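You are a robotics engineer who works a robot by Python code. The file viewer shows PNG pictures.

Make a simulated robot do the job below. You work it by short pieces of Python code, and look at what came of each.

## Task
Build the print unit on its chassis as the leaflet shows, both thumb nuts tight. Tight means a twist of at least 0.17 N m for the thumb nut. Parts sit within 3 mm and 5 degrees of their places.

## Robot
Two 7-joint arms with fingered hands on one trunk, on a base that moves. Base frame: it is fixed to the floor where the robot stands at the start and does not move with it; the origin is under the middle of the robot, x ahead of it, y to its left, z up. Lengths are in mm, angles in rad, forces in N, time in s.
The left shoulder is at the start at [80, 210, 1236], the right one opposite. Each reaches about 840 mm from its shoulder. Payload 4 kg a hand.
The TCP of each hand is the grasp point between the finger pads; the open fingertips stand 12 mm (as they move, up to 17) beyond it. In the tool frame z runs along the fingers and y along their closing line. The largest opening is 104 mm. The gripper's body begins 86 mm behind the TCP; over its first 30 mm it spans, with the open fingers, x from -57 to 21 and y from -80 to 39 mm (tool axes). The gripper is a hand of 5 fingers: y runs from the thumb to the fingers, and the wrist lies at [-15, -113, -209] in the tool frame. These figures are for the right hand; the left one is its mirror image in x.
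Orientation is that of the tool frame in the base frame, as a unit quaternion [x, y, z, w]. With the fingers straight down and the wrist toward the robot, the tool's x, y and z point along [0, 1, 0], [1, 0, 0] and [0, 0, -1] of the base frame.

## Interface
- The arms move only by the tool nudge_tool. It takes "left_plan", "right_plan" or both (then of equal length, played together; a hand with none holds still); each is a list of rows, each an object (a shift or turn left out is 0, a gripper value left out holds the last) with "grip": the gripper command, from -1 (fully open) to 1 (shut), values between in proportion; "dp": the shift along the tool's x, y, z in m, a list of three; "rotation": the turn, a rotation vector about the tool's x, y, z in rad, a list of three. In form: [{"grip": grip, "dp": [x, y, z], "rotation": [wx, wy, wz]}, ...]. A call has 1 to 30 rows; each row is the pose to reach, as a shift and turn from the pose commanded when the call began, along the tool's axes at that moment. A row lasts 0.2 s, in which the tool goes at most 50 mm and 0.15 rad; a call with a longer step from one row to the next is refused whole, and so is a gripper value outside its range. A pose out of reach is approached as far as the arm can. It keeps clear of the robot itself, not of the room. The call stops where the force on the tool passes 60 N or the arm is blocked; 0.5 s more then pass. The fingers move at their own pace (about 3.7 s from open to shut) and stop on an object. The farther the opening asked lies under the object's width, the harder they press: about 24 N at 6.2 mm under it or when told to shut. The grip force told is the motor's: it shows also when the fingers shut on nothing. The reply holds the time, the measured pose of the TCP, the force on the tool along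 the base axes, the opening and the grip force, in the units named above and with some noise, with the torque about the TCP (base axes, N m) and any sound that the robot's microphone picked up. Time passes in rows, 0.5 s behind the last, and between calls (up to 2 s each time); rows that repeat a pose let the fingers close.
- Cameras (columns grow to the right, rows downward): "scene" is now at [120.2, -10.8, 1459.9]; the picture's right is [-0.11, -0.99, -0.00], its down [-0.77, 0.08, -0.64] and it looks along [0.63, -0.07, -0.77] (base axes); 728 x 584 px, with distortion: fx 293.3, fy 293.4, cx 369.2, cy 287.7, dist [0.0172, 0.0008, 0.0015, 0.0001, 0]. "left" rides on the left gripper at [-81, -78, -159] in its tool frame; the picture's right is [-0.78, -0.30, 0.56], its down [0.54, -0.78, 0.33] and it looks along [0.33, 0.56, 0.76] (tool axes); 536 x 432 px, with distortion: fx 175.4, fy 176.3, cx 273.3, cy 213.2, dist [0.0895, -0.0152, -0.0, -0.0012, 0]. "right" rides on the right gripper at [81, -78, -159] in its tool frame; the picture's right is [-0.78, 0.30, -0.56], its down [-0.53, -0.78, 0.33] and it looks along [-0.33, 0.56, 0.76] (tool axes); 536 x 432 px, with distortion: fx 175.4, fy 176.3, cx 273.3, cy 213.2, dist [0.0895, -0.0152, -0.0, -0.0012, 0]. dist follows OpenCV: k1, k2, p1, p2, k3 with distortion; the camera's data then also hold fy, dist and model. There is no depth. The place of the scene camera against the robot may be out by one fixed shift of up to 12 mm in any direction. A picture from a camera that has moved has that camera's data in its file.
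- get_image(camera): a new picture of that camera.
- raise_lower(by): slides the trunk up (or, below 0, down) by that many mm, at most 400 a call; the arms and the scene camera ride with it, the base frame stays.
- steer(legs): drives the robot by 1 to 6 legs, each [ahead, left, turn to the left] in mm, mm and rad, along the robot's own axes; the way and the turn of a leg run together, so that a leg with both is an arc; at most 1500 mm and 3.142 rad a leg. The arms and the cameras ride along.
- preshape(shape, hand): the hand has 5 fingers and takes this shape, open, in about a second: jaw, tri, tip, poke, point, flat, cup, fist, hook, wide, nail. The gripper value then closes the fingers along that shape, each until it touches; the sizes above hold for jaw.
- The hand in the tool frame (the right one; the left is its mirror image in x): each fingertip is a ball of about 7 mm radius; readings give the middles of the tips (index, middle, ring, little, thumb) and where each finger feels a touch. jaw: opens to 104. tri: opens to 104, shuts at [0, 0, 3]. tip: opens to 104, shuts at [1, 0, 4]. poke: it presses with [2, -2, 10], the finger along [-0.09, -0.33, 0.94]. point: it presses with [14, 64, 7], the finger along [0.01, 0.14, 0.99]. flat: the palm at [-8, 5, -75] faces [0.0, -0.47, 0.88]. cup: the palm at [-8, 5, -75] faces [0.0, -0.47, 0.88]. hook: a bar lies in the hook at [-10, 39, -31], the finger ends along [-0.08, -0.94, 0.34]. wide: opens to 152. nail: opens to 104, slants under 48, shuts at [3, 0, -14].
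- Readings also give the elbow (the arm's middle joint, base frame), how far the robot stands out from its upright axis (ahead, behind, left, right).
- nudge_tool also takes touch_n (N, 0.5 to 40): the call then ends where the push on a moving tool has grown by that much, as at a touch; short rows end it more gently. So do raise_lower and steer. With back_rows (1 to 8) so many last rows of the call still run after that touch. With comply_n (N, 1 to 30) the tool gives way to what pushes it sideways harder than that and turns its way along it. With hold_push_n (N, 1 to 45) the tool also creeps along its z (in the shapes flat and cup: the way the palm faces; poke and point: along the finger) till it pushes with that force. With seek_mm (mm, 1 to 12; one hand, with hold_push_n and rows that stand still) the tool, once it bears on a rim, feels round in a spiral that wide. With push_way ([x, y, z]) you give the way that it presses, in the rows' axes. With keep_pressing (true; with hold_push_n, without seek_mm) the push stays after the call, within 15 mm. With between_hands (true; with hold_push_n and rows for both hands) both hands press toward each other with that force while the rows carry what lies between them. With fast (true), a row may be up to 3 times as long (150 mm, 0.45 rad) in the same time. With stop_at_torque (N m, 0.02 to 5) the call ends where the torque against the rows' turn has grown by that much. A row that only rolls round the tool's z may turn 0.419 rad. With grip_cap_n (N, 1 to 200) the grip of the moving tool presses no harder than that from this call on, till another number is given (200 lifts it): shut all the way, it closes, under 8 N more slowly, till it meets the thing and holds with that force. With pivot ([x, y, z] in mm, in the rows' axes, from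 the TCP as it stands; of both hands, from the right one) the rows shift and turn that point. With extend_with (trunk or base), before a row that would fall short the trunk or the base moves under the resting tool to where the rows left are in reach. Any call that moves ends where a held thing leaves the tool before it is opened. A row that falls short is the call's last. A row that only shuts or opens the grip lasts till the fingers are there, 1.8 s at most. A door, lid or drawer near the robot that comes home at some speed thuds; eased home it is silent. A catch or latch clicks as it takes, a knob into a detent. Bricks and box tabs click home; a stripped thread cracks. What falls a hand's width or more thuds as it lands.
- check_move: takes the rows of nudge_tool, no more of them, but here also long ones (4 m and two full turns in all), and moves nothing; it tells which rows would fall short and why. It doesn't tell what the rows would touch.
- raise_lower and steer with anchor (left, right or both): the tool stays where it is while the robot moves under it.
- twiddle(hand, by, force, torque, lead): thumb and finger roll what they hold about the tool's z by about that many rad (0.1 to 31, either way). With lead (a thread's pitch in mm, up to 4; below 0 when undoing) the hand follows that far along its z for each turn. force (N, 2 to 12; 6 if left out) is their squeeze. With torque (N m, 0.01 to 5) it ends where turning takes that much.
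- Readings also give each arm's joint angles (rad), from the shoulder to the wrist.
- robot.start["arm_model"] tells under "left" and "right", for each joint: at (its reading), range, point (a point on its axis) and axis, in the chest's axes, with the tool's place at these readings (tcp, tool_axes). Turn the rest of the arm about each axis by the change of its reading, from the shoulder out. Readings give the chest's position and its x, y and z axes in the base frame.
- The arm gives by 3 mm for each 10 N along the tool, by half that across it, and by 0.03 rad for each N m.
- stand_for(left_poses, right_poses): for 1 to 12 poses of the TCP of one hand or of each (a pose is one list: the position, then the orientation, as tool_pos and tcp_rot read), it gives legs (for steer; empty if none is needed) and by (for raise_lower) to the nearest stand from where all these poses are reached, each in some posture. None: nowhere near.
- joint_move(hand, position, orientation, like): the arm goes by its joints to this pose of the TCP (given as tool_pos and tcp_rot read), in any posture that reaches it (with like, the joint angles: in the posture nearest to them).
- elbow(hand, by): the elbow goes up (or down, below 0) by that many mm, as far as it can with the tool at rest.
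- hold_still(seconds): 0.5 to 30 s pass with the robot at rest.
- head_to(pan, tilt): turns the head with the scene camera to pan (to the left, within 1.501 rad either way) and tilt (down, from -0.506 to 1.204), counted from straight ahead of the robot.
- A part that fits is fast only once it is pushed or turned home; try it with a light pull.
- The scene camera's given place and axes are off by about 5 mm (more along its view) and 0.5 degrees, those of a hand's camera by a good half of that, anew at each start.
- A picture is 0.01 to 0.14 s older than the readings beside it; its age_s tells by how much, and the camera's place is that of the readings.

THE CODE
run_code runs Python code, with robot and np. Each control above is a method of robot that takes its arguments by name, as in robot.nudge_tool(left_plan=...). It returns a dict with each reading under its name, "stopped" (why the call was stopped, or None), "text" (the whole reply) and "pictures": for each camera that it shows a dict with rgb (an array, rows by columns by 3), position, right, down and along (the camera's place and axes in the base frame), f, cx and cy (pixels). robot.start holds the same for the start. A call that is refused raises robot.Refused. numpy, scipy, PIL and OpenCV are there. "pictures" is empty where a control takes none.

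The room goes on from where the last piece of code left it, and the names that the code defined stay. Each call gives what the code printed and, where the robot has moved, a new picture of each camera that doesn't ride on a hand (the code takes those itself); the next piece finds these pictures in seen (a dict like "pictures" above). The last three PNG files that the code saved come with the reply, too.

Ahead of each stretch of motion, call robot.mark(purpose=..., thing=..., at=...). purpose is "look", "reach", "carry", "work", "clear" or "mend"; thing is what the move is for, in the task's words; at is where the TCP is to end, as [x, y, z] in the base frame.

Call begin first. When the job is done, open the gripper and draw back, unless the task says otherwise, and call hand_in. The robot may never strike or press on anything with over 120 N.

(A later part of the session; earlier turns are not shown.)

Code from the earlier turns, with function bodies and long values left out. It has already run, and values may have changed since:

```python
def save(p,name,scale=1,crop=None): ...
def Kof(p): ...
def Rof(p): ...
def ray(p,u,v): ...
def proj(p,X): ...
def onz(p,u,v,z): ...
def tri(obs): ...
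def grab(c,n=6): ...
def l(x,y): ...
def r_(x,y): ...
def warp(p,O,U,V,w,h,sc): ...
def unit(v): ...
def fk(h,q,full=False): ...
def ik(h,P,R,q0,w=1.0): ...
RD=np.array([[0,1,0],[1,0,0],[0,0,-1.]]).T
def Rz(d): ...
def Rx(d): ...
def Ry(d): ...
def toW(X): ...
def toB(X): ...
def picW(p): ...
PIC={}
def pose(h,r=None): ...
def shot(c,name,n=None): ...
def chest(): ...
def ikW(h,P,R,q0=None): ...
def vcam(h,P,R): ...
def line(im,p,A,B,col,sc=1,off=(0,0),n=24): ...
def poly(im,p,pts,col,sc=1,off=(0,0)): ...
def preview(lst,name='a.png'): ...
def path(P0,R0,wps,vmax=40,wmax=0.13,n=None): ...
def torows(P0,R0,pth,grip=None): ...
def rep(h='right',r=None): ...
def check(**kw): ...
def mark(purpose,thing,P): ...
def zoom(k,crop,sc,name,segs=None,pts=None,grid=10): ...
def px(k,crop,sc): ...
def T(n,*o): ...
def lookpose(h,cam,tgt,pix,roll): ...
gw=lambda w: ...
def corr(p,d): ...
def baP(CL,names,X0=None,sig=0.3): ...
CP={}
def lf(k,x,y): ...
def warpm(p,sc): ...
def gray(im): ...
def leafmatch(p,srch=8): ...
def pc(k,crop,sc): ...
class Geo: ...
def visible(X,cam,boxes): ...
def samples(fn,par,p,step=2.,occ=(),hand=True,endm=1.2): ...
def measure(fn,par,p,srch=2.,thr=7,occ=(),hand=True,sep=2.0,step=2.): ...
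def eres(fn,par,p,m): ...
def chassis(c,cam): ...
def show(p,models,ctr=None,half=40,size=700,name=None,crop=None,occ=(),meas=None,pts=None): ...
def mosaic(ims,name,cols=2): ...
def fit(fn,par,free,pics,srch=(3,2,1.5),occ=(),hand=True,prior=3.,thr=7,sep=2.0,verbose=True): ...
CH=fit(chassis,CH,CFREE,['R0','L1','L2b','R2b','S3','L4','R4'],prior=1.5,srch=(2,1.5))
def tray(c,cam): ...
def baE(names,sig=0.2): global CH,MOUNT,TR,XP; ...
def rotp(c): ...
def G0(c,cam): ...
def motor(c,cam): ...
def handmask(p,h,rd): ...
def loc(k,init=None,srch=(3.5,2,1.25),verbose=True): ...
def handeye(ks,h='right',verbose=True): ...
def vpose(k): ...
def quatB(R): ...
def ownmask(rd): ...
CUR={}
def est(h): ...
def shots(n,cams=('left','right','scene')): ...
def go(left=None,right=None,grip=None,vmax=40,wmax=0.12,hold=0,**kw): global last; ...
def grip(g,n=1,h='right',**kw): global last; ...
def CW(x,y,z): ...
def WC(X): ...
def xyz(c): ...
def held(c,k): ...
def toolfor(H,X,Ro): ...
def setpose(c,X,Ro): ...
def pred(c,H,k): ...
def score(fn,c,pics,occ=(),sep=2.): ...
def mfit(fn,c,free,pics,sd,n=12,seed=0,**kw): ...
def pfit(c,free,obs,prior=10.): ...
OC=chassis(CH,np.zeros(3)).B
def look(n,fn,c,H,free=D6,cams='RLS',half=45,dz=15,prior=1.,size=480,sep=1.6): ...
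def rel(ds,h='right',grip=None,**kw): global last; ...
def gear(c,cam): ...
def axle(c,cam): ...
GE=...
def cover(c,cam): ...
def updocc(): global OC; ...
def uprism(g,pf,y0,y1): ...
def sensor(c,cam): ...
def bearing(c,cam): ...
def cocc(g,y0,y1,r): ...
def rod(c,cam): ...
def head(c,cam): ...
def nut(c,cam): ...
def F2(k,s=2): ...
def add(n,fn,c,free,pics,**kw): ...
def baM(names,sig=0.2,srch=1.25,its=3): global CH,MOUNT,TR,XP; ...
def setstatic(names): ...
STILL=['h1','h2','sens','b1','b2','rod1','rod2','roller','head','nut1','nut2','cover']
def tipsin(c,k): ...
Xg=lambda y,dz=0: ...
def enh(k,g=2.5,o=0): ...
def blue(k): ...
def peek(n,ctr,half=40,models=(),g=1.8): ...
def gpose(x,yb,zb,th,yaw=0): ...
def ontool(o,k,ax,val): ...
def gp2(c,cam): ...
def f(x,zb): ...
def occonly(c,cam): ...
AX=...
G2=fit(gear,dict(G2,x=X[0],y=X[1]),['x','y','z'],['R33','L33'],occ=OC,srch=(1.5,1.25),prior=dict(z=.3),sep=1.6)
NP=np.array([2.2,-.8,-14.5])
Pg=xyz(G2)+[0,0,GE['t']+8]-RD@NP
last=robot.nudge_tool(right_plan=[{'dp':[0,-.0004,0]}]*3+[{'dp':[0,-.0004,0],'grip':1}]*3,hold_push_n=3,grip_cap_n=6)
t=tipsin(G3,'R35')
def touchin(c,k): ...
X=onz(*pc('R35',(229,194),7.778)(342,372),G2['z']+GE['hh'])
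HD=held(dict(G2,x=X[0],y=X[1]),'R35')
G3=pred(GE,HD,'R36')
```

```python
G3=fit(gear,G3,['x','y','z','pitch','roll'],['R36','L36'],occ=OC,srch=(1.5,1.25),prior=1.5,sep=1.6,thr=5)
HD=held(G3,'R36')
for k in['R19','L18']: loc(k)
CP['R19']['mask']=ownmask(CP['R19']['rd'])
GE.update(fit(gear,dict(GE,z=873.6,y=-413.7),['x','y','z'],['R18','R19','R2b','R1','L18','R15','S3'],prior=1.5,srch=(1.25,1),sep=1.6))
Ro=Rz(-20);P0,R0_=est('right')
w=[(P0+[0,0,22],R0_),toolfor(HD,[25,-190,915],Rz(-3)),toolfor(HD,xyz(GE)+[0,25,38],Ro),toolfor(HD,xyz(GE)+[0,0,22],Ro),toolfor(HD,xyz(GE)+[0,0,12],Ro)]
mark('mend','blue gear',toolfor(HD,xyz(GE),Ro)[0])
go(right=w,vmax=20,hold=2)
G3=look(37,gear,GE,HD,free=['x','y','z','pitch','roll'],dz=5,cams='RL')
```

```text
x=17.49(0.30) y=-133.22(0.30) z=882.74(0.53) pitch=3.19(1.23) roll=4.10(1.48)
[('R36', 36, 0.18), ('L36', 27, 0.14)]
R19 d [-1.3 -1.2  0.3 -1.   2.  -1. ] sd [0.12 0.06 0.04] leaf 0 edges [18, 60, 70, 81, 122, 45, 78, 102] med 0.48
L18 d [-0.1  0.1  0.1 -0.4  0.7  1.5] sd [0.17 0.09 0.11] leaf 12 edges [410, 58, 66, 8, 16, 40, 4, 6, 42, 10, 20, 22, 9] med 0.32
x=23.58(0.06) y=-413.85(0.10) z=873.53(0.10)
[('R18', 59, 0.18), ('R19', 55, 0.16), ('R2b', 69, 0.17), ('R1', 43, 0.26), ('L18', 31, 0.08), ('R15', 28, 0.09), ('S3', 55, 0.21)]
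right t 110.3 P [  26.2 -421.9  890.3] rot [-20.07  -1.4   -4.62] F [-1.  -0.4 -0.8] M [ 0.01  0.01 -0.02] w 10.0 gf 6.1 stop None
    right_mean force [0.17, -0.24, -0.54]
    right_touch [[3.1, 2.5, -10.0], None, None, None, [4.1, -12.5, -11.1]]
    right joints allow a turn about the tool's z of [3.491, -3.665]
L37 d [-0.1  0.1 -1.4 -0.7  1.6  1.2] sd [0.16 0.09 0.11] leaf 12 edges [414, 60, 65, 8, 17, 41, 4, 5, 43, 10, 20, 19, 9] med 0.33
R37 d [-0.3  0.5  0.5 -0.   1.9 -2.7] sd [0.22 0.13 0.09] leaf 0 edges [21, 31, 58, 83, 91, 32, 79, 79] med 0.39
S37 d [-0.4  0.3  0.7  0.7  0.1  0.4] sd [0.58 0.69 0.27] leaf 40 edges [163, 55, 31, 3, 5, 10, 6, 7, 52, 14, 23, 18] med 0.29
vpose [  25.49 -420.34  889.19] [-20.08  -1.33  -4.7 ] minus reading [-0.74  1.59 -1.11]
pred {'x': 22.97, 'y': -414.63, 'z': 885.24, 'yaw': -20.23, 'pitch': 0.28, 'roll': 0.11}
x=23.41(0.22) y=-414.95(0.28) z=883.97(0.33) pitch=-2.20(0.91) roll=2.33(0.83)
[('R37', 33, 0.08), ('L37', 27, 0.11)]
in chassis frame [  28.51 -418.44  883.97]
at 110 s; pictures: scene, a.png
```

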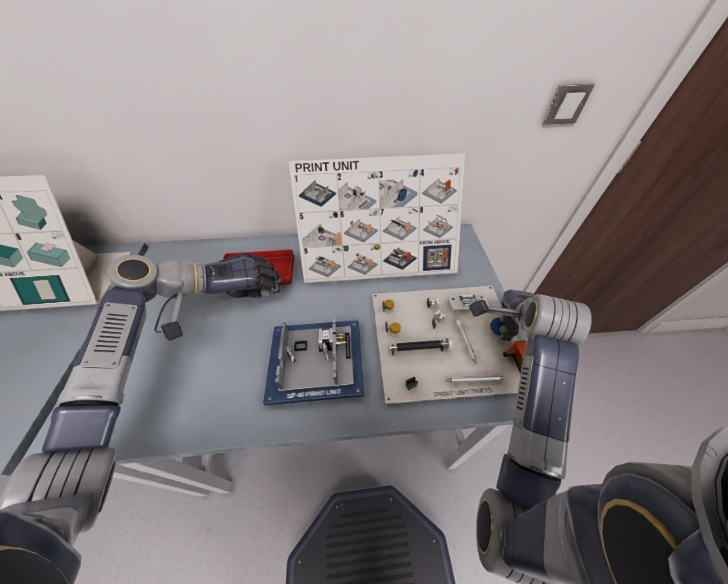

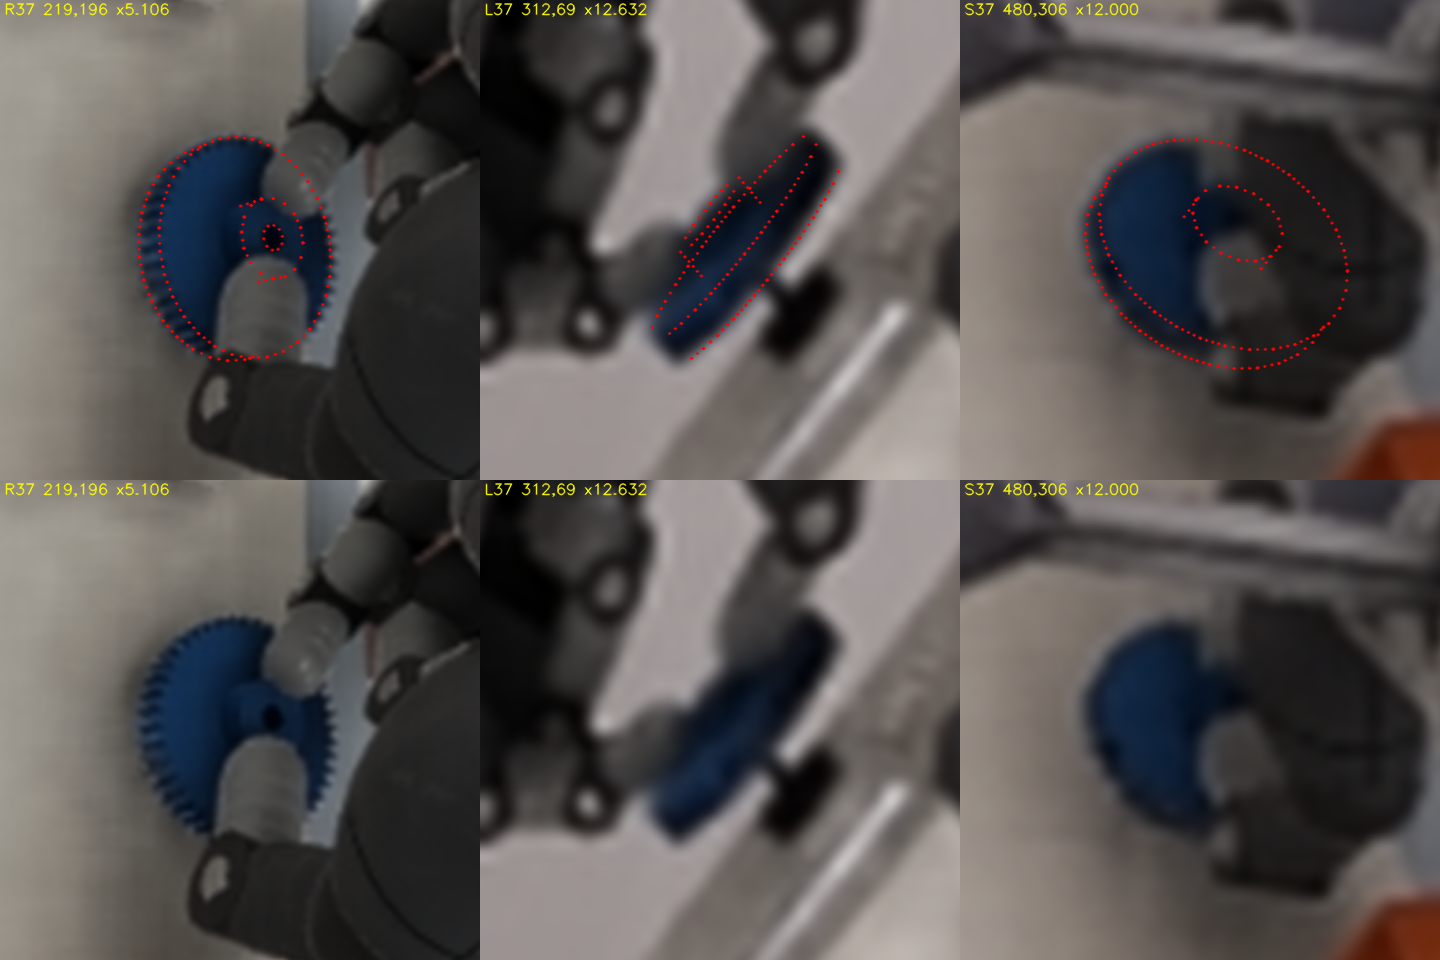

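```python
HD=held(dict(G3,pitch=-1.6,roll=1.5),'R37')
go(right=[toolfor(HD,xyz(GE)+[0,0,8.5],Ro),toolfor(HD,xyz(GE)+[0,0,-.5],Ro)],vmax=1.2,wmax=.02,touch_n=2,hold=1);print(toolfor(HD,xyz(GE),Ro)[0])
G3=look(38,gear,GE,HD,free=['x','y','z','pitch','roll'],dz=5,cams='RL')
```

```text
right t 111.8 P [  25.7 -420.4  888.3] rot [-19.89   0.46  -5.84] F [-0.3  0.7  1. ] M [ 0.01  0.   -0.04] w 10.6 gf 2.9 stop stopped in row 5 (right hand): the force on the tool changed by as much as was asked; the commanded pose now lies on the row's line, as far along as the tool got
    right_touch [[3.6, 1.8, -9.1], None, None, None, [3.6, -14.0, -7.9]]
    right joints allow a turn about the tool's z of [3.491, -3.665]
    stopped in row 5 (right hand) the force on the tool changed by as much as was asked; the commanded pose now lies on the row's line, as far along as the tool got
[  25.86  -419.154  878.753]
L38 d [-0.1  0.1 -1.2 -0.7  1.7  1.2] sd [0.17 0.09 0.11] leaf 12 edges [403, 60, 67, 8, 16, 41, 4, 6, 42, 10, 20, 20, 9] med 0.33
R38 d [-1.4  0.1  0.1 -0.6  1.  -1.1] sd [0.18 0.12 0.08] leaf 0 edges [21, 26, 56, 85, 94, 36, 80, 98] med 0.34
S38 d [-0.3  0.2  0.8  0.6  0.1  0.5] sd [0.57 0.67 0.26] leaf 40 edges [166, 54, 30, 3, 5, 10, 7, 7, 52, 10, 23, 18] med 0.27
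vpose [  25.53 -419.13  886.6 ] [-19.87   0.52  -5.85] minus reading [-0.14  1.31 -1.7 ]
pred {'x': 23.28, 'y': -413.85, 'z': 881.34, 'yaw': -20.17, 'pitch': -0.25, 'roll': -0.23}
x=22.94(0.29) y=-411.13(0.44) z=882.66(0.46) pitch=-2.05(1.24) roll=1.68(1.06)
[('R38', 35, 0.23), ('L38', 25, 0.25)]
in chassis frame [  27.99 -414.62  882.66]
at 112 s; pictures: scene, a.png
```

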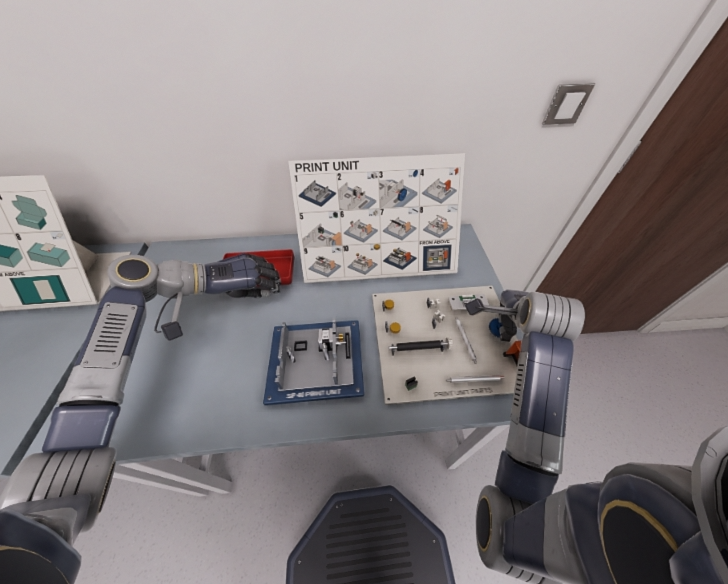

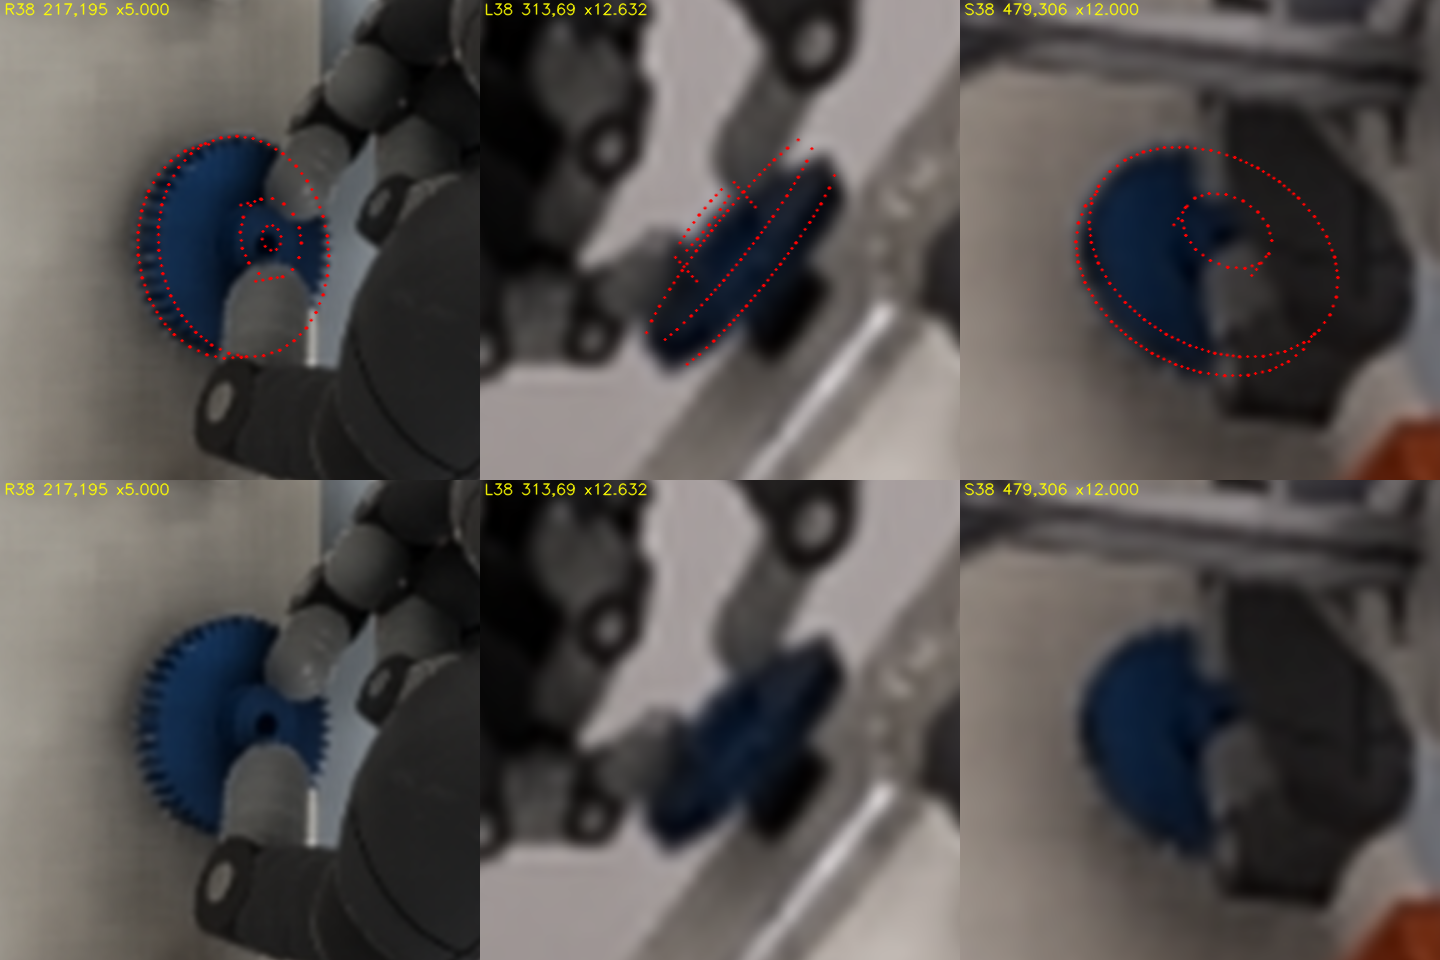

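```python
shot('left','L38b',60);CP['L38b']=dict(CP['L38'],rgb=PIC['L38b']['rgb'],name='L38b')
pics=[enh('R38',2.2),enh('L38b',2.),enh('S38',2)]
G4=mfit(gear,dict(G3,z=880,y=-414,roll=-6,pitch=-4),['x','y','z','pitch','roll'],pics[:2],[1,1,1,4,4],n=16,sep=1.5)
mosaic([show(p,ms,xyz(G4)+[0,0,6],34,480) for ms in([(gear,G4)],[]) for p in pics],'a.png',3)
```

```text
48.7 [24.14, -412.84, 879.98, -10.33, 2.32]
48.4 [24.1, -412.55, 880.07, -10.03, 2.78]
48.3 [24.15, -412.59, 880.07, -10.26, 2.86]
x=24.12(0.21) y=-412.58(0.29) z=880.07(0.33) pitch=-10.09(0.87) roll=2.86(0.79)
[('R38', 45, 0.16), ('L38b', 30, 0.18)]
at 112 s; pictures: a.png
```

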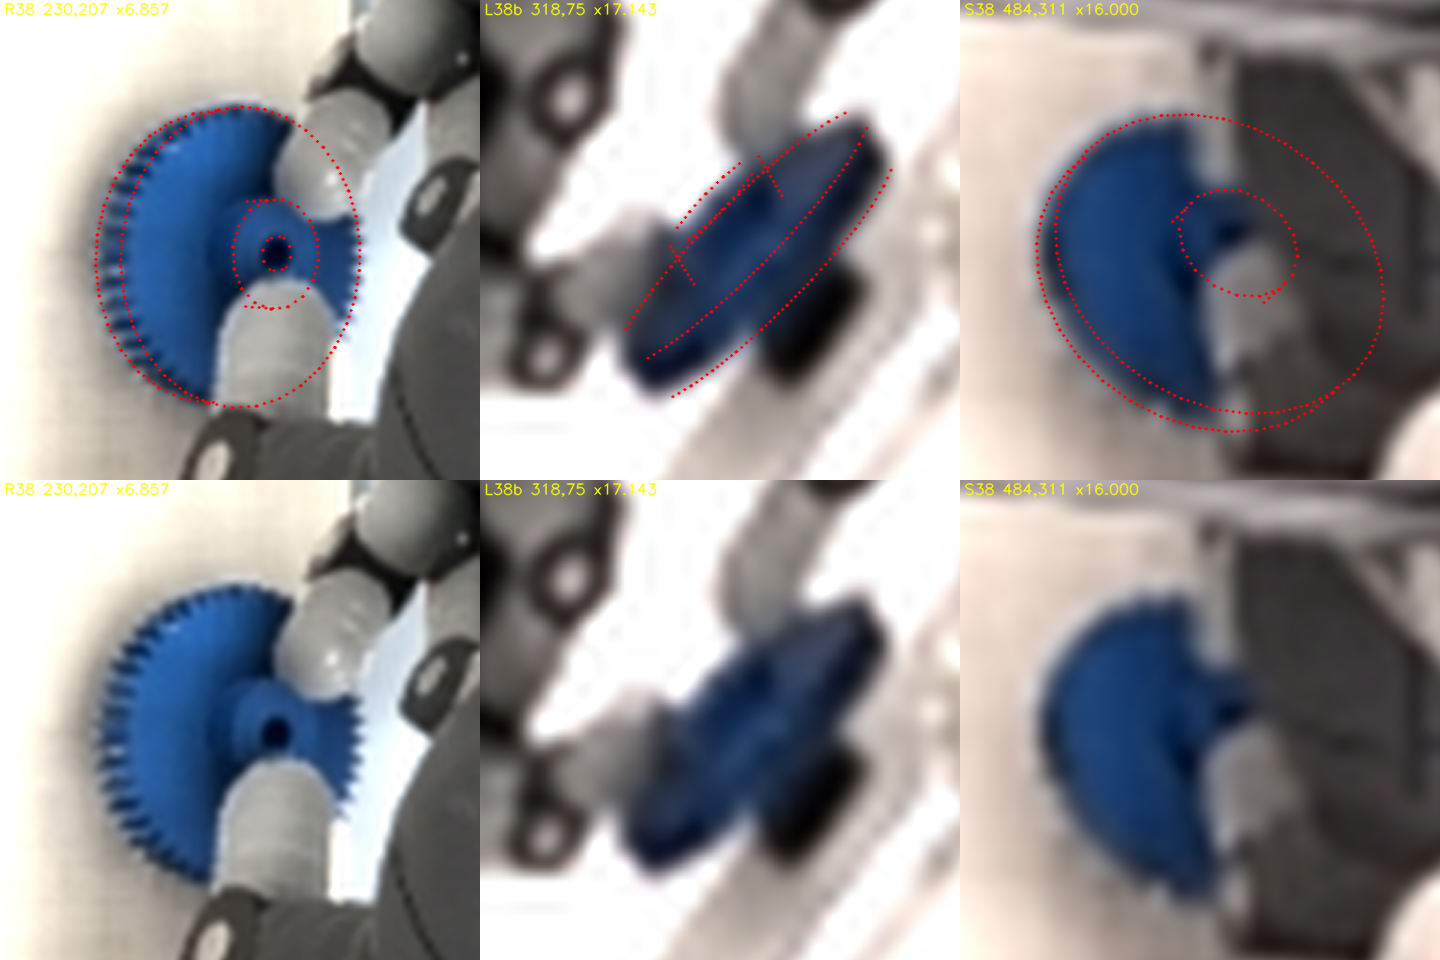

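```python
HD=held(dict(G4,y=-412.9),'R38')
go(right=[toolfor(HD,xyz(GE)+[0,0,6.8],Ro@Ry(-1)),toolfor(HD,xyz(GE)+[0,0,0],Ro@Ry(-1))],vmax=1.0,wmax=.025,touch_n=5,hold=2);print(toolfor(HD,xyz(GE),Ro)[0])
G3=look(39,gear,GE,HD,free=['x','y','z','pitch','roll'],dz=5,cams='RL')
```

```text
right t 115.4 P [  25.4 -419.6  881.3] rot [-18.96  10.17  -5.02] F [-0.8 -0.1  1.8] M [0.02 0.01 0.01] w 9.3 gf 3.1 stop None
    right_mean force [-0.95, -0.21, 0.9]
    right_touch [[4.1, 2.1, -7.7], None, None, None, [3.0, -12.4, -7.8]]
    right joints allow a turn about the tool's z of [3.142, -3.491]
[  26.133 -420.174  879.611]
L39 d [-0.1  0.1 -1.3 -0.7  1.6  1.2] sd [0.16 0.09 0.11] leaf 12 edges [413, 60, 65, 8, 17, 41, 1, 6, 42, 10, 19, 20, 9] med 0.34
R39 d [-0.5 -0.7 -0.6 -0.5  2.8 -0.8] sd [0.18 0.12 0.07] leaf 0 edges [21, 39, 58, 95, 92, 32, 92, 110] med 0.39
S39 d [-0.3  0.2  0.7  0.7  0.1  0.5] sd [0.58 0.69 0.27] leaf 40 edges [165, 44, 30, 3, 5, 10, 6, 7, 52, 11, 22, 18] med 0.29
vpose [  26.09 -419.06  880.71] [-18.81  10.17  -5.18] minus reading [ 0.64  0.5  -0.59]
pred {'x': 23.59, 'y': -412.74, 'z': 874.59, 'yaw': -19.79, 'pitch': -0.71, 'roll': 0.26}
x=24.28(0.22) y=-413.52(0.36) z=873.51(0.41) pitch=0.37(1.07) roll=-1.41(1.02)
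[('R39', 34, 0.17), ('L39', 26, 0.09)]
in chassis frame [  29.37 -417.    873.51]
at 115 s; pictures: scene, a.png
```

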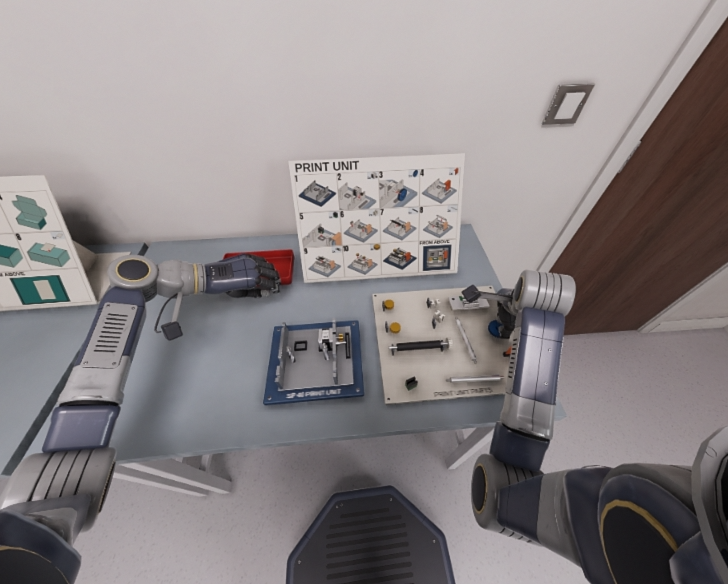

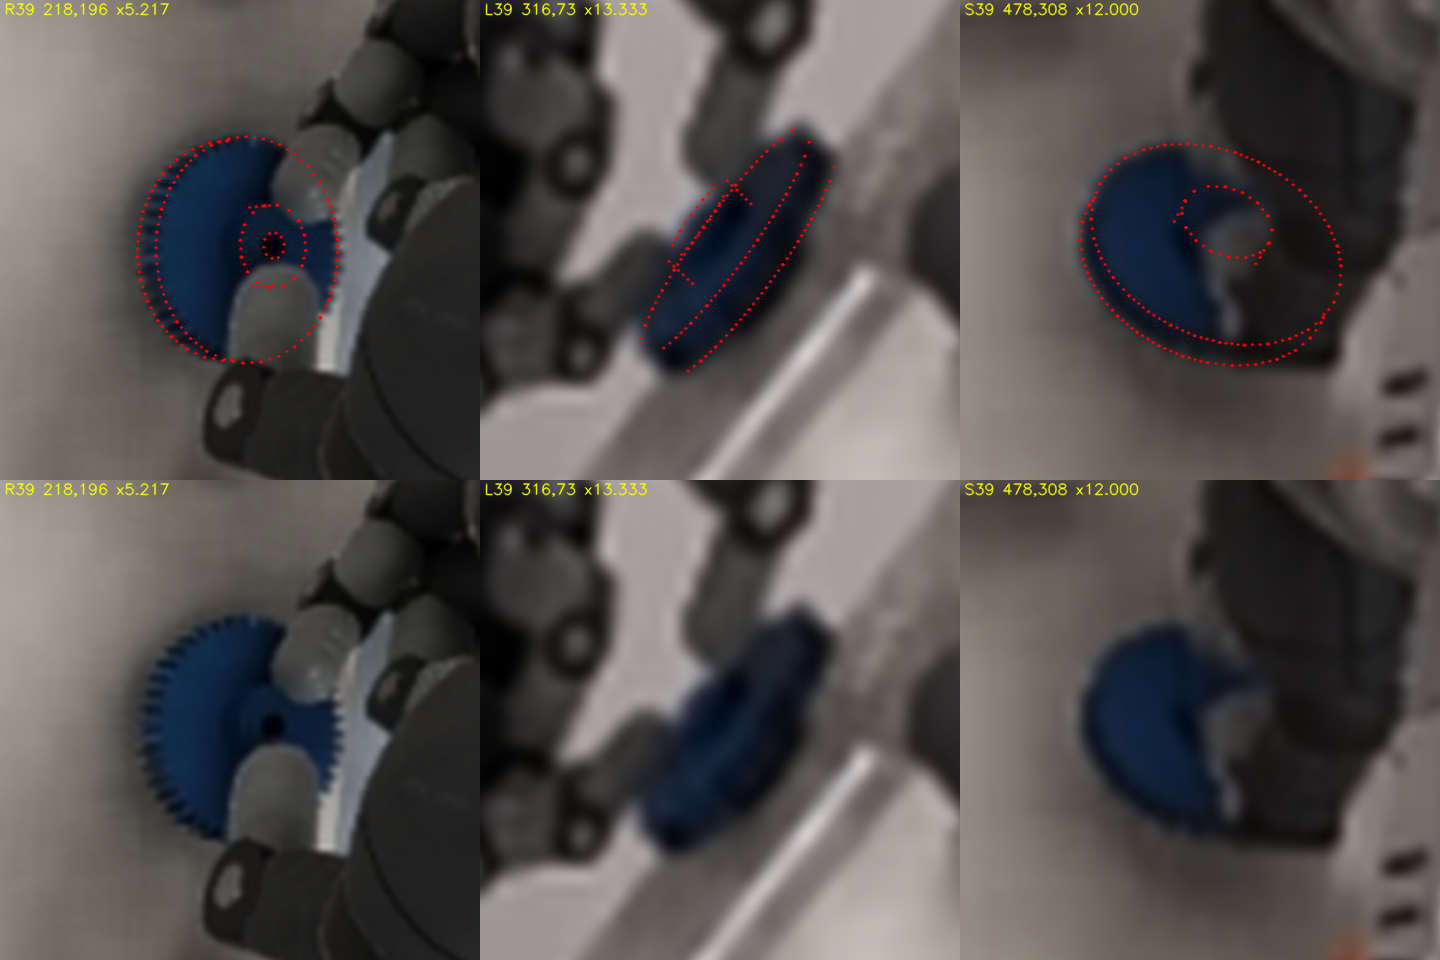

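```python
P0,R0_=est('right')
rel([[0,0,1.5]],grip=gw(24),grip_cap_n=20)
Rg=Rz(-12)@Ry(-1.0)@Rx(-35)@RD;PIN=np.array([0,-.6,3.3]);Pg=xyz(GE)+[.2,0,4.6]-Rg@PIN
mark('mend','blue gear',Pg)
go(right=[(P0+[0,0,22],R0_),(Pg+[8,22,68],Rg)],vmax=15,wmax=.1)
e=est('right');last=robot.preshape(shape='tip',hand='right');CUR['right']=(last['clock'],)+tuple(e)
go(right=[(Pg+[5,20,60],Rg),(Pg+[0,5,16],Rg)],vmax=6,grip=gw(54),hold=1)
shots(40)
G2=fit(gear,GE,['x','y','z'],['R40','L40'],srch=(1.25,1),sep=1.6,prior=.5);t=tipsin(G2,'R40')
```

```text
right t 116.1 P [  26.9 -421.2  881.4] rot [-18.96  10.17  -5.02] F [0.2 0.3 0.4] M [ 0.01 -0.02  0.01] w 14.8 gf 0.0 stop None
    right joints allow a turn about the tool's z of [3.142, -3.491]
right t 118.2 P [  32.7 -390.4  948.7] rot [-10.78   5.82 -34.72] F [-0.  -0.5 -0.3] M [-0.03 -0.01  0.  ] w 23.5 gf 0.0 stop None
    right joints allow a turn about the tool's z of [3.142, -1.047]
right t 122.0 P [  25.3 -408.1  895. ] rot [-10.67   5.88 -34.64] F [0.1 0.9 0.7] M [0.01 0.01 0.  ] w 53.9 gf 0.0 stop None
    right joints allow a turn about the tool's z of [2.967, -1.396]
L40 d [-0.   0.1 -1.2 -0.8  1.8  1.1] sd [0.17 0.09 0.11] leaf 12 edges [416, 59, 65, 8, 16, 41, 4, 5, 42, 10, 18, 22, 10] med 0.32
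R40 d [-0.9 -0.9  0.6 -1.1  3.1 -2.4] sd [0.16 0.08 0.05] leaf 0 edges [20, 55, 66, 84, 127, 36, 79, 85] med 0.42
S40 d [-0.4 -0.4  0.6 -0.1  0.1  0.4] sd [0.58 0.55 0.23] leaf 40 edges [162, 45, 31, 3, 10, 7, 36, 2, 22, 18, 19] med 0.28
vpose [  24.59 -406.83  894.49] [-10.69   5.88 -34.75] minus reading [-0.72  1.24 -0.51]
x=24.31(0.16) y=-413.91(0.38) z=873.54(0.20)
[('R40', 65, 0.13), ('L40', 31, 0.11)]
tips in part frame [[32.9, -2.2, 18.6], [-35.3, 12.6, 17.3]]
at 122 s; pictures: scene
```

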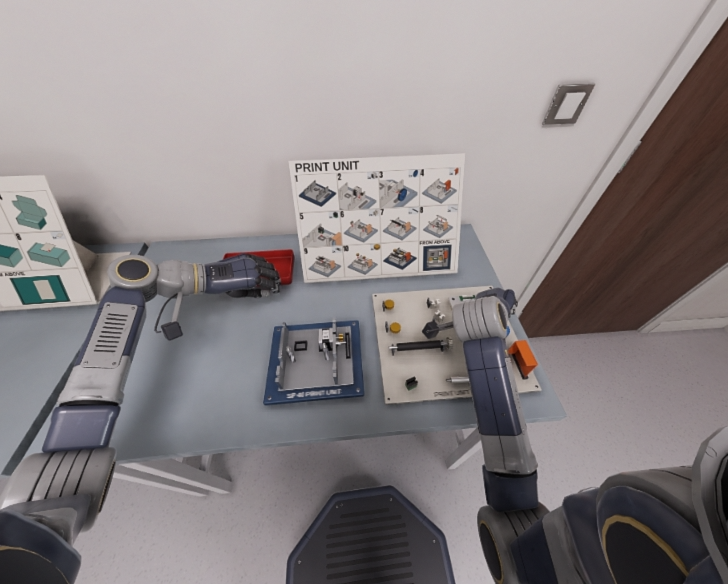

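```python
Rg=Rz(-12)@Ry(.2)@Rx(-35)@RD;Pg=xyz(G2)+[0,0,4.2]-Rg@PIN
go(right=[(Pg+[0,0,6],Rg),(Pg,Rg)],vmax=4,hold=1);print(Pg)
shots(41);t=tipsin(G2,'R41');m=(t.mean(0)-xyz(G2));print(m)
d=np.array([-.6,0.1,4.2])-m
rel([d]*3,grip=1,grip_cap_n=16)
shots(42)
G2=fit(gear,dict(G2,pitch=0,roll=0),['x','y','z','pitch','roll'],['R42','L42'],srch=(1.5,1),prior=1);t=tipsin(G2,'R42');touchin(G2,'R42')
mosaic([show(enh(k,1.6),[(gear,G2)],xyz(GE)+[0,0,8],45,700,pts=t) for k in ['R42','L42']],'a.png',2)
```

```text
right t 123.4 P [  25.1 -413.5  882.2] rot [ -9.86   7.03 -34.14] F [-0.4 -0.3  1.1] M [ 0.03 -0.03  0.01] w 53.9 gf 0.0 stop None
    right joints allow a turn about the tool's z of [2.967, -1.396]
[  25.3   -412.19   880.446]
L41 d [-0.1  0.1 -1.2 -0.8  1.7  1.2] sd [0.17 0.09 0.11] leaf 12 edges [410, 56, 67, 8, 16, 40, 4, 6, 42, 10, 20, 22, 9] med 0.34
R41 d [-1.7 -0.6 -1.2 -1.8  2.3 -1.5] sd [0.13 0.07 0.04] leaf 0 edges [19, 67, 76, 95, 131, 37, 85, 90] med 0.42
S41 d [-0.3 -0.3  0.6  0.   0.1  0.3] sd [0.58 0.55 0.22] leaf 40 edges [164, 49, 31, 3, 10, 7, 1, 31, 4, 23, 18, 18] med 0.27
vpose [  25.31 -412.02  881.27] [ -9.84   7.11 -34.27] minus reading [ 0.21  1.48 -0.93]
tips in part frame [[33.6, -7.3, 4.5], [-34.7, 7.4, 5.1]]
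[-0.541  0.047  4.768]
right t 125.3 P [  24.9 -413.6  881.8] rot [ -9.86   7.03 -34.14] F [-1.8 -0.5 -0.1] M [-0.01 -0.01  0.01] w 35.5 gf 15.5 stop None
    right_mean force [-1.31, 0.38, 0.34]
    right_touch [[0.4, 19.3, 3.8], None, None, None, [-0.4, -22.4, 3.4]]
    right joints allow a turn about the tool's z of [2.967, -1.396]
L42 d [-0.1  0.1 -1.4 -0.8  1.7  1.4] sd [0.16 0.09 0.11] leaf 12 edges [422, 58, 66, 8, 16, 41, 2, 5, 41, 10, 19, 21, 9] med 0.35
R42 d [-2.  -0.4 -0.3 -2.3  2.6 -0.3] sd [0.17 0.08 0.06] leaf 0 edges [19, 20, 22, 80, 65, 33, 95, 91] med 0.76
S42 d [-0.5 -0.2  0.5  0.1  0.2  0.3] sd [0.59 0.54 0.23] leaf 40 edges [166, 49, 31, 3, 10, 8, 1, 30, 4, 22, 18, 18] med 0.27
vpose [  25.18 -412.75  880.18] [ -9.92   7.1  -34.27] minus reading [ 0.27  0.82 -1.62]
x=24.34(0.34) y=-414.96(1.03) z=873.29(0.47) pitch=0.57(0.77) roll=1.10(0.48)
[('R42', 32, 0.15), ('L42', 21, 0.13)]
tips in part frame [[23.0, -4.7, 3.6], [-25.7, 5.7, 4.1]]
touch in part frame [[19.3, -3.6, 3.7], [-21.6, 4.8, 4.1]]
at 125 s; pictures: scene, a.png
```

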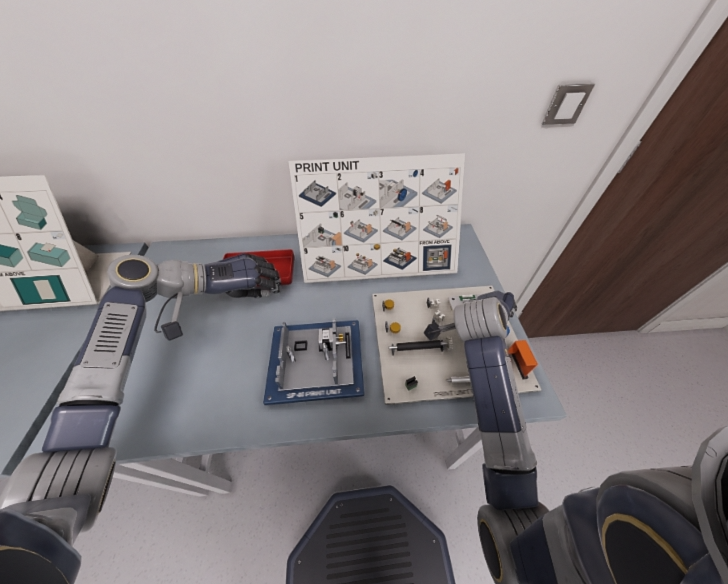

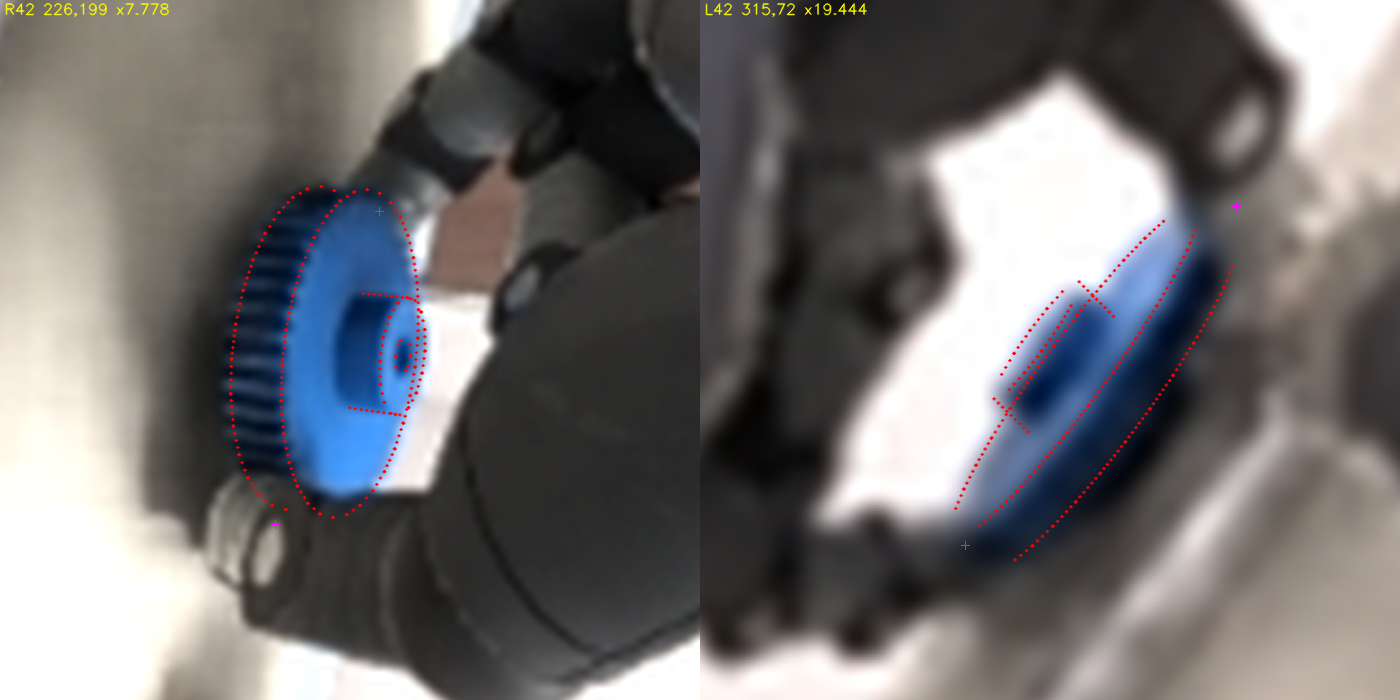

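```python
import inspect
print(G2); print(GE); print(AX); print(STILL)
print(pose('right'))
```

```text
{'x': np.float64(24.336692299932558), 'y': np.float64(-414.95957969672105), 'z': np.float64(873.2873301776909), 'yaw': 0, 't': np.float64(7.370039489718777), 'r': np.float64(22.603840993535286), 'hh': np.float64(14.498748674995658), 'hr': np.float64(7.975965343498725), 'br': np.float64(2.5638591311123324), 'pitch': np.float64(0.5738088438971867), 'roll': np.float64(1.0955189430392454)}
{'x': np.float64(23.579304997781158), 'y': np.float64(-413.85233617140193), 'z': np.float64(873.5267140324274), 'yaw': 0, 't': np.float64(7.370039489718777), 'r': np.float64(22.603840993535286), 'hh': np.float64(14.498748674995658), 'hr': np.float64(7.975965343498725), 'br': np.float64(2.5638591311123324)}
{'x': np.float64(7.764592904461234), 'z': np.float64(907.7720182846956), 'y1': np.float64(-50.00042546147999), 'y2': np.float64(-64.28285217131179), 'r': np.float64(2.2195240430672216), 'R': np.float64(4.884552674522256)}
['h1', 'h2', 'sens', 'b1', 'b2', 'rod1', 'rod2', 'roller', 'head', 'nut1', 'nut2', 'cover']
(array([  24.911, -413.566,  881.8  ]), array([[ 0.17 ,  0.978, -0.122],
       [ 0.804, -0.209, -0.557],
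       [-0.57 , -0.004, -0.821]]))
at 125 s; pictures: none, as the robot has not moved
```

```python
shots(43)
ks=['R43','L43','S43']
for k in ks[1:]: CP[k]['mask']=None
G2b=fit(gear,dict(G2,y=-414.3,z=873.5,pitch=0,roll=0),['x','y'],ks,srch=(1.5,1,1),occ=OC)
print(G2b)
mosaic([show(k,ms,xyz(G2b),45,480,occ=OC) for ms in([(gear,G2b)],[]) for k in ks],'a.png',3)
print(touchin(G2b,'R43'))
print(last['text'])
```

```text
L43 d [-0.1  0.1 -1.4 -0.8  1.7  1.4] sd [0.16 0.09 0.11] leaf 12 edges [422, 58, 66, 8, 16, 41, 2, 5, 41, 10, 19, 21, 9] med 0.34
R43 d [-2.  -0.4 -0.3 -2.3  2.7 -0.4] sd [0.17 0.08 0.06] leaf 0 edges [19, 20, 22, 79, 70, 33, 95, 91] med 0.75
S43 d [-0.5 -0.2  0.5  0.1  0.2  0.2] sd [0.59 0.54 0.23] leaf 40 edges [166, 49, 31, 3, 10, 8, 1, 30, 4, 22, 18, 18] med 0.27
vpose [  25.19 -412.72  880.18] [ -9.92   7.1  -34.28] minus reading [ 0.28  0.85 -1.62]
x=24.42(0.20) y=-414.52(0.28)
[('R43', 34, 0.22), ('L43', 30, 0.1), ('S43', 25, 0.25)]
{'x': np.float64(24.419990360861544), 'y': np.float64(-414.5209521005067), 'z': 873.5, 'yaw': 0, 't': np.float64(7.370039489718777), 'r': np.float64(22.603840993535286), 'hh': np.float64(14.498748674995658), 'hr': np.float64(7.975965343498725), 'br': np.float64(2.5638591311123324), 'pitch': 0, 'roll': 0}
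touch in part frame [[19.2, -4.1, 3.3], [-21.6, 4.3, 4.2]]
None
clock: 125.3
left_tool_pos: [842.8, 167.5, 945.4]
left_tcp_rot: [0.958, -0.098, 0.122, 0.24]
left_wrist_force: [0.5, 0.4, -0.8]
left_mean force: [-0.18, -0.03, -0.25]
left_moment: [0.01, -0.01, 0.03]
left_width: 9.1
left_grip_force: 0.1
left_shape: jaw
left_fingertips: [[-5.2, 11.6, 3.4], [10.8, 12.5, 4.5], [26.8, 12.1, 0.0], [42.8, 15.8, -11.9], [0.0, -12.3, 3.1]]
left_joint angles: [0.81, 0.778, -0.874, 1.21, 1.648, -1.333, -1.576]
left_elbow: [574.3, 473.4, 1014.6]
right_tool_pos: [558.5, -276.1, 881.8]
right_tcp_rot: [0.837, 0.459, -0.263, 0.142]
right_wrist_force: [-1.9, 0.2, -0.1]
right_mean force: [-1.31, 0.38, 0.34]
right_moment: [-0.01, -0.01, 0.01]
right_width: 35.5
right_grip_force: 15.5
right_shape: tip
right_fingertips: [[0.3, 23.2, 4.1], [-7.9, -3.9, -55.9], [-25.3, -7.1, -62.8], [-35.7, -6.2, -68.0], [-0.4, -26.6, 3.4]]
right_touch: [[0.4, 19.3, 3.8], -, -, -, [-0.4, -22.4, 3.4]]
right_joint angles: [0.021, 0.098, 0.002, 1.848, -0.62, -1.347, -0.059]
right_elbow: [265.7, -24.6, 936.6]
right joints allow a turn about the tool's z of: [2.967, -1.396]
trunk travel left (down, up): [-610.0, 230.0]
robot x, y, heading: [254.8, 200.4, -0.344]
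stands out: [613.0, 270.0, 432.0, 372.0]
chest position: [256.2, 201.1, 1235.4]
chest axes: [[0.9409, -0.3388, -0.0019], [0.3388, 0.9409, -0.0004], [0.0019, -0.0003, 1.0]]
head pan, tilt: [-0.106, 0.878]
at 125 s; pictures: a.png
```

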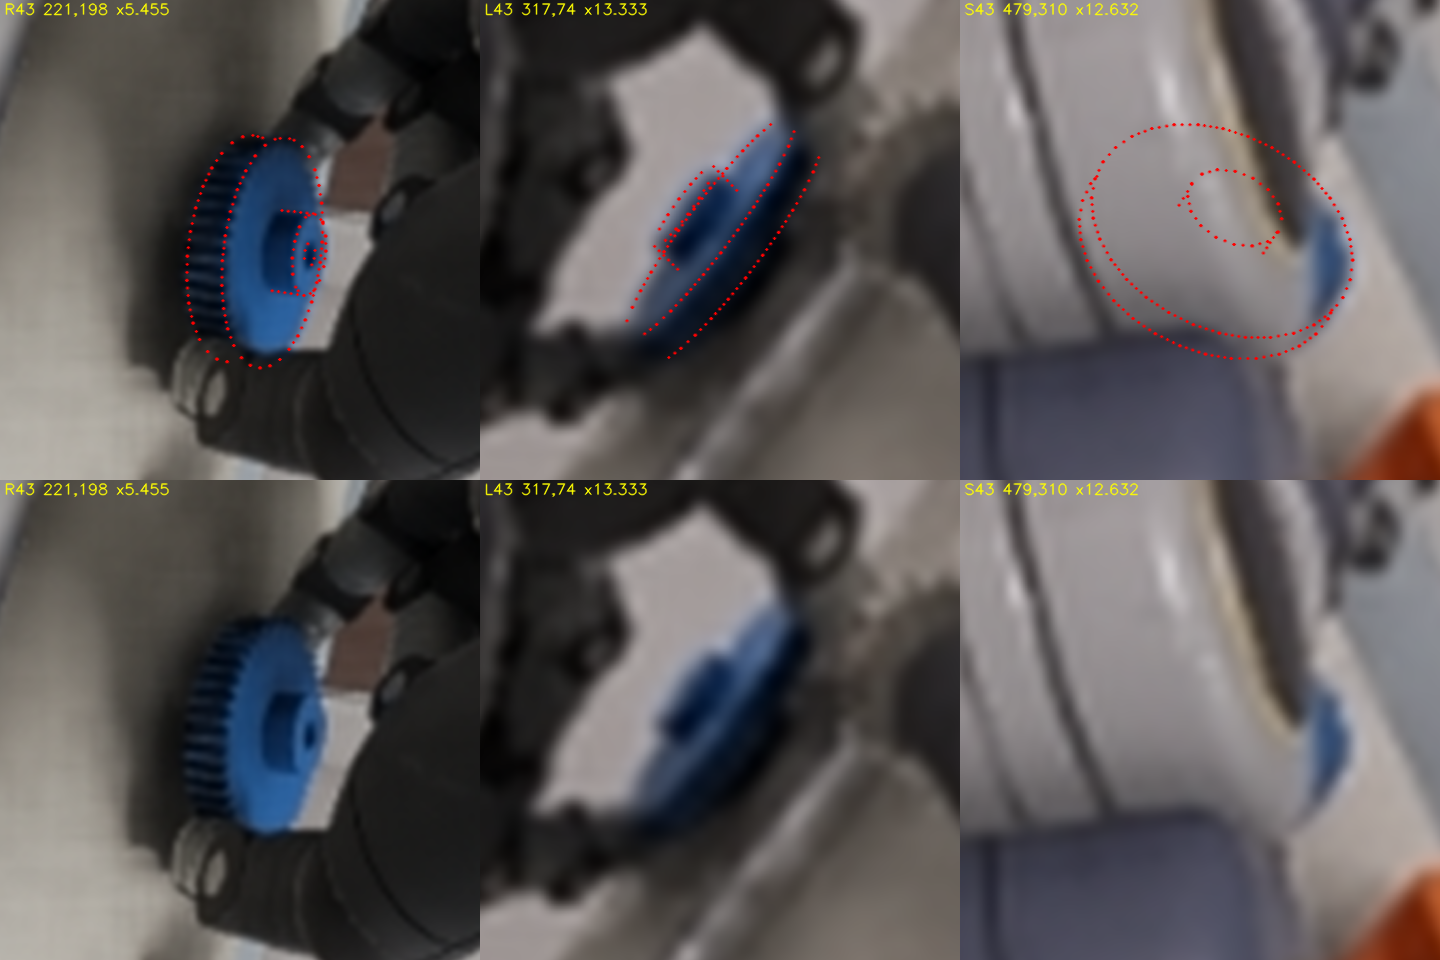

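```python
HD=held(G2b,'R43')
Ro=Rz(CH['yaw'])@Rx(90)@Rz(12)
P0,R0=est('right')
wps=[(P0+[0,0,6],R0),(P0+[0,0,12],R0),(P0+[0,0,30],R0),(P0+[0,25,75],R0),toolfor(HD,Xg(-115,55),Ro),toolfor(HD,Xg(-84,15),Ro),toolfor(HD,Xg(-74,0),Ro)]
print(len(path(P0,R0,wps,22,.1)))
print(wps[-1])
mark('carry','blue gear',wps[-1][0])
go(right=wps,vmax=22,wmax=.1,hold=1)
G3=look(44,gear,GE,HD,free=['x','y','z','yaw','roll'],dz=0)
touchin(G3,'R44')
```

```text
24
(array([  7.149, -76.973, 909.697]), array([[ 0.007,  1.   ,  0.005],
       [ 0.572, -0.009,  0.82 ],
       [ 0.82 , -0.003, -0.572]]))
right t 130.7 P [  6.  -78.  913.2] rot [-0.49 -0.11 55.17] F [-0.6  0.1 -0.6] M [0.   0.02 0.01] w 34.4 gf 16.0 stop None
    right_touch [[-0.2, 19.3, 3.7], None, None, None, [-1.6, -22.7, 2.1]]
    right joints allow a turn about the tool's z of [1.571, -3.316]
L44 d [ 0.   0.1 -1.2 -0.8  1.5  0.9] sd [0.18 0.1  0.11] leaf 12 edges [410, 51, 66, 8, 33, 4, 7, 6, 20, 4] med 0.33
R44 d [ 1.5  1.5  1.3  2.6  2.  -1.2] sd [0.14 0.1  0.06] leaf 17 edges [329, 18, 54, 25, 37, 46, 71, 58, 16] med 0.32
S44 d [-0.2 -0.6  0.7 -0.2 -0.1  0.2] sd [0.55 0.57 0.23] leaf 40 edges [164, 53, 31, 3, 10, 4, 4, 23, 15, 23] med 0.26
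vpose [  5.73 -78.68 910.68] [-0.36 -0.08 55.15] minus reading [-0.28 -0.64 -2.52]
pred {'x': 5.41, 'y': -71.99, 'z': 908.76, 'yaw': -0.5, 'pitch': -11.93, 'roll': 90.07}
x=5.53(0.20) y=-72.64(0.15) z=909.21(0.23) yaw=-0.27(0.64) roll=89.67(0.48)
[('R44', 39, 0.11), ('L44', 13, 0.17), ('S44', 33, 0.13)]
in chassis frame [  6.46 -76.36 909.21]
touch in part frame [[18.9, -4.9, 3.1], [-22.2, 3.7, 5.3]]
at 131 s; pictures: scene, a.png
```

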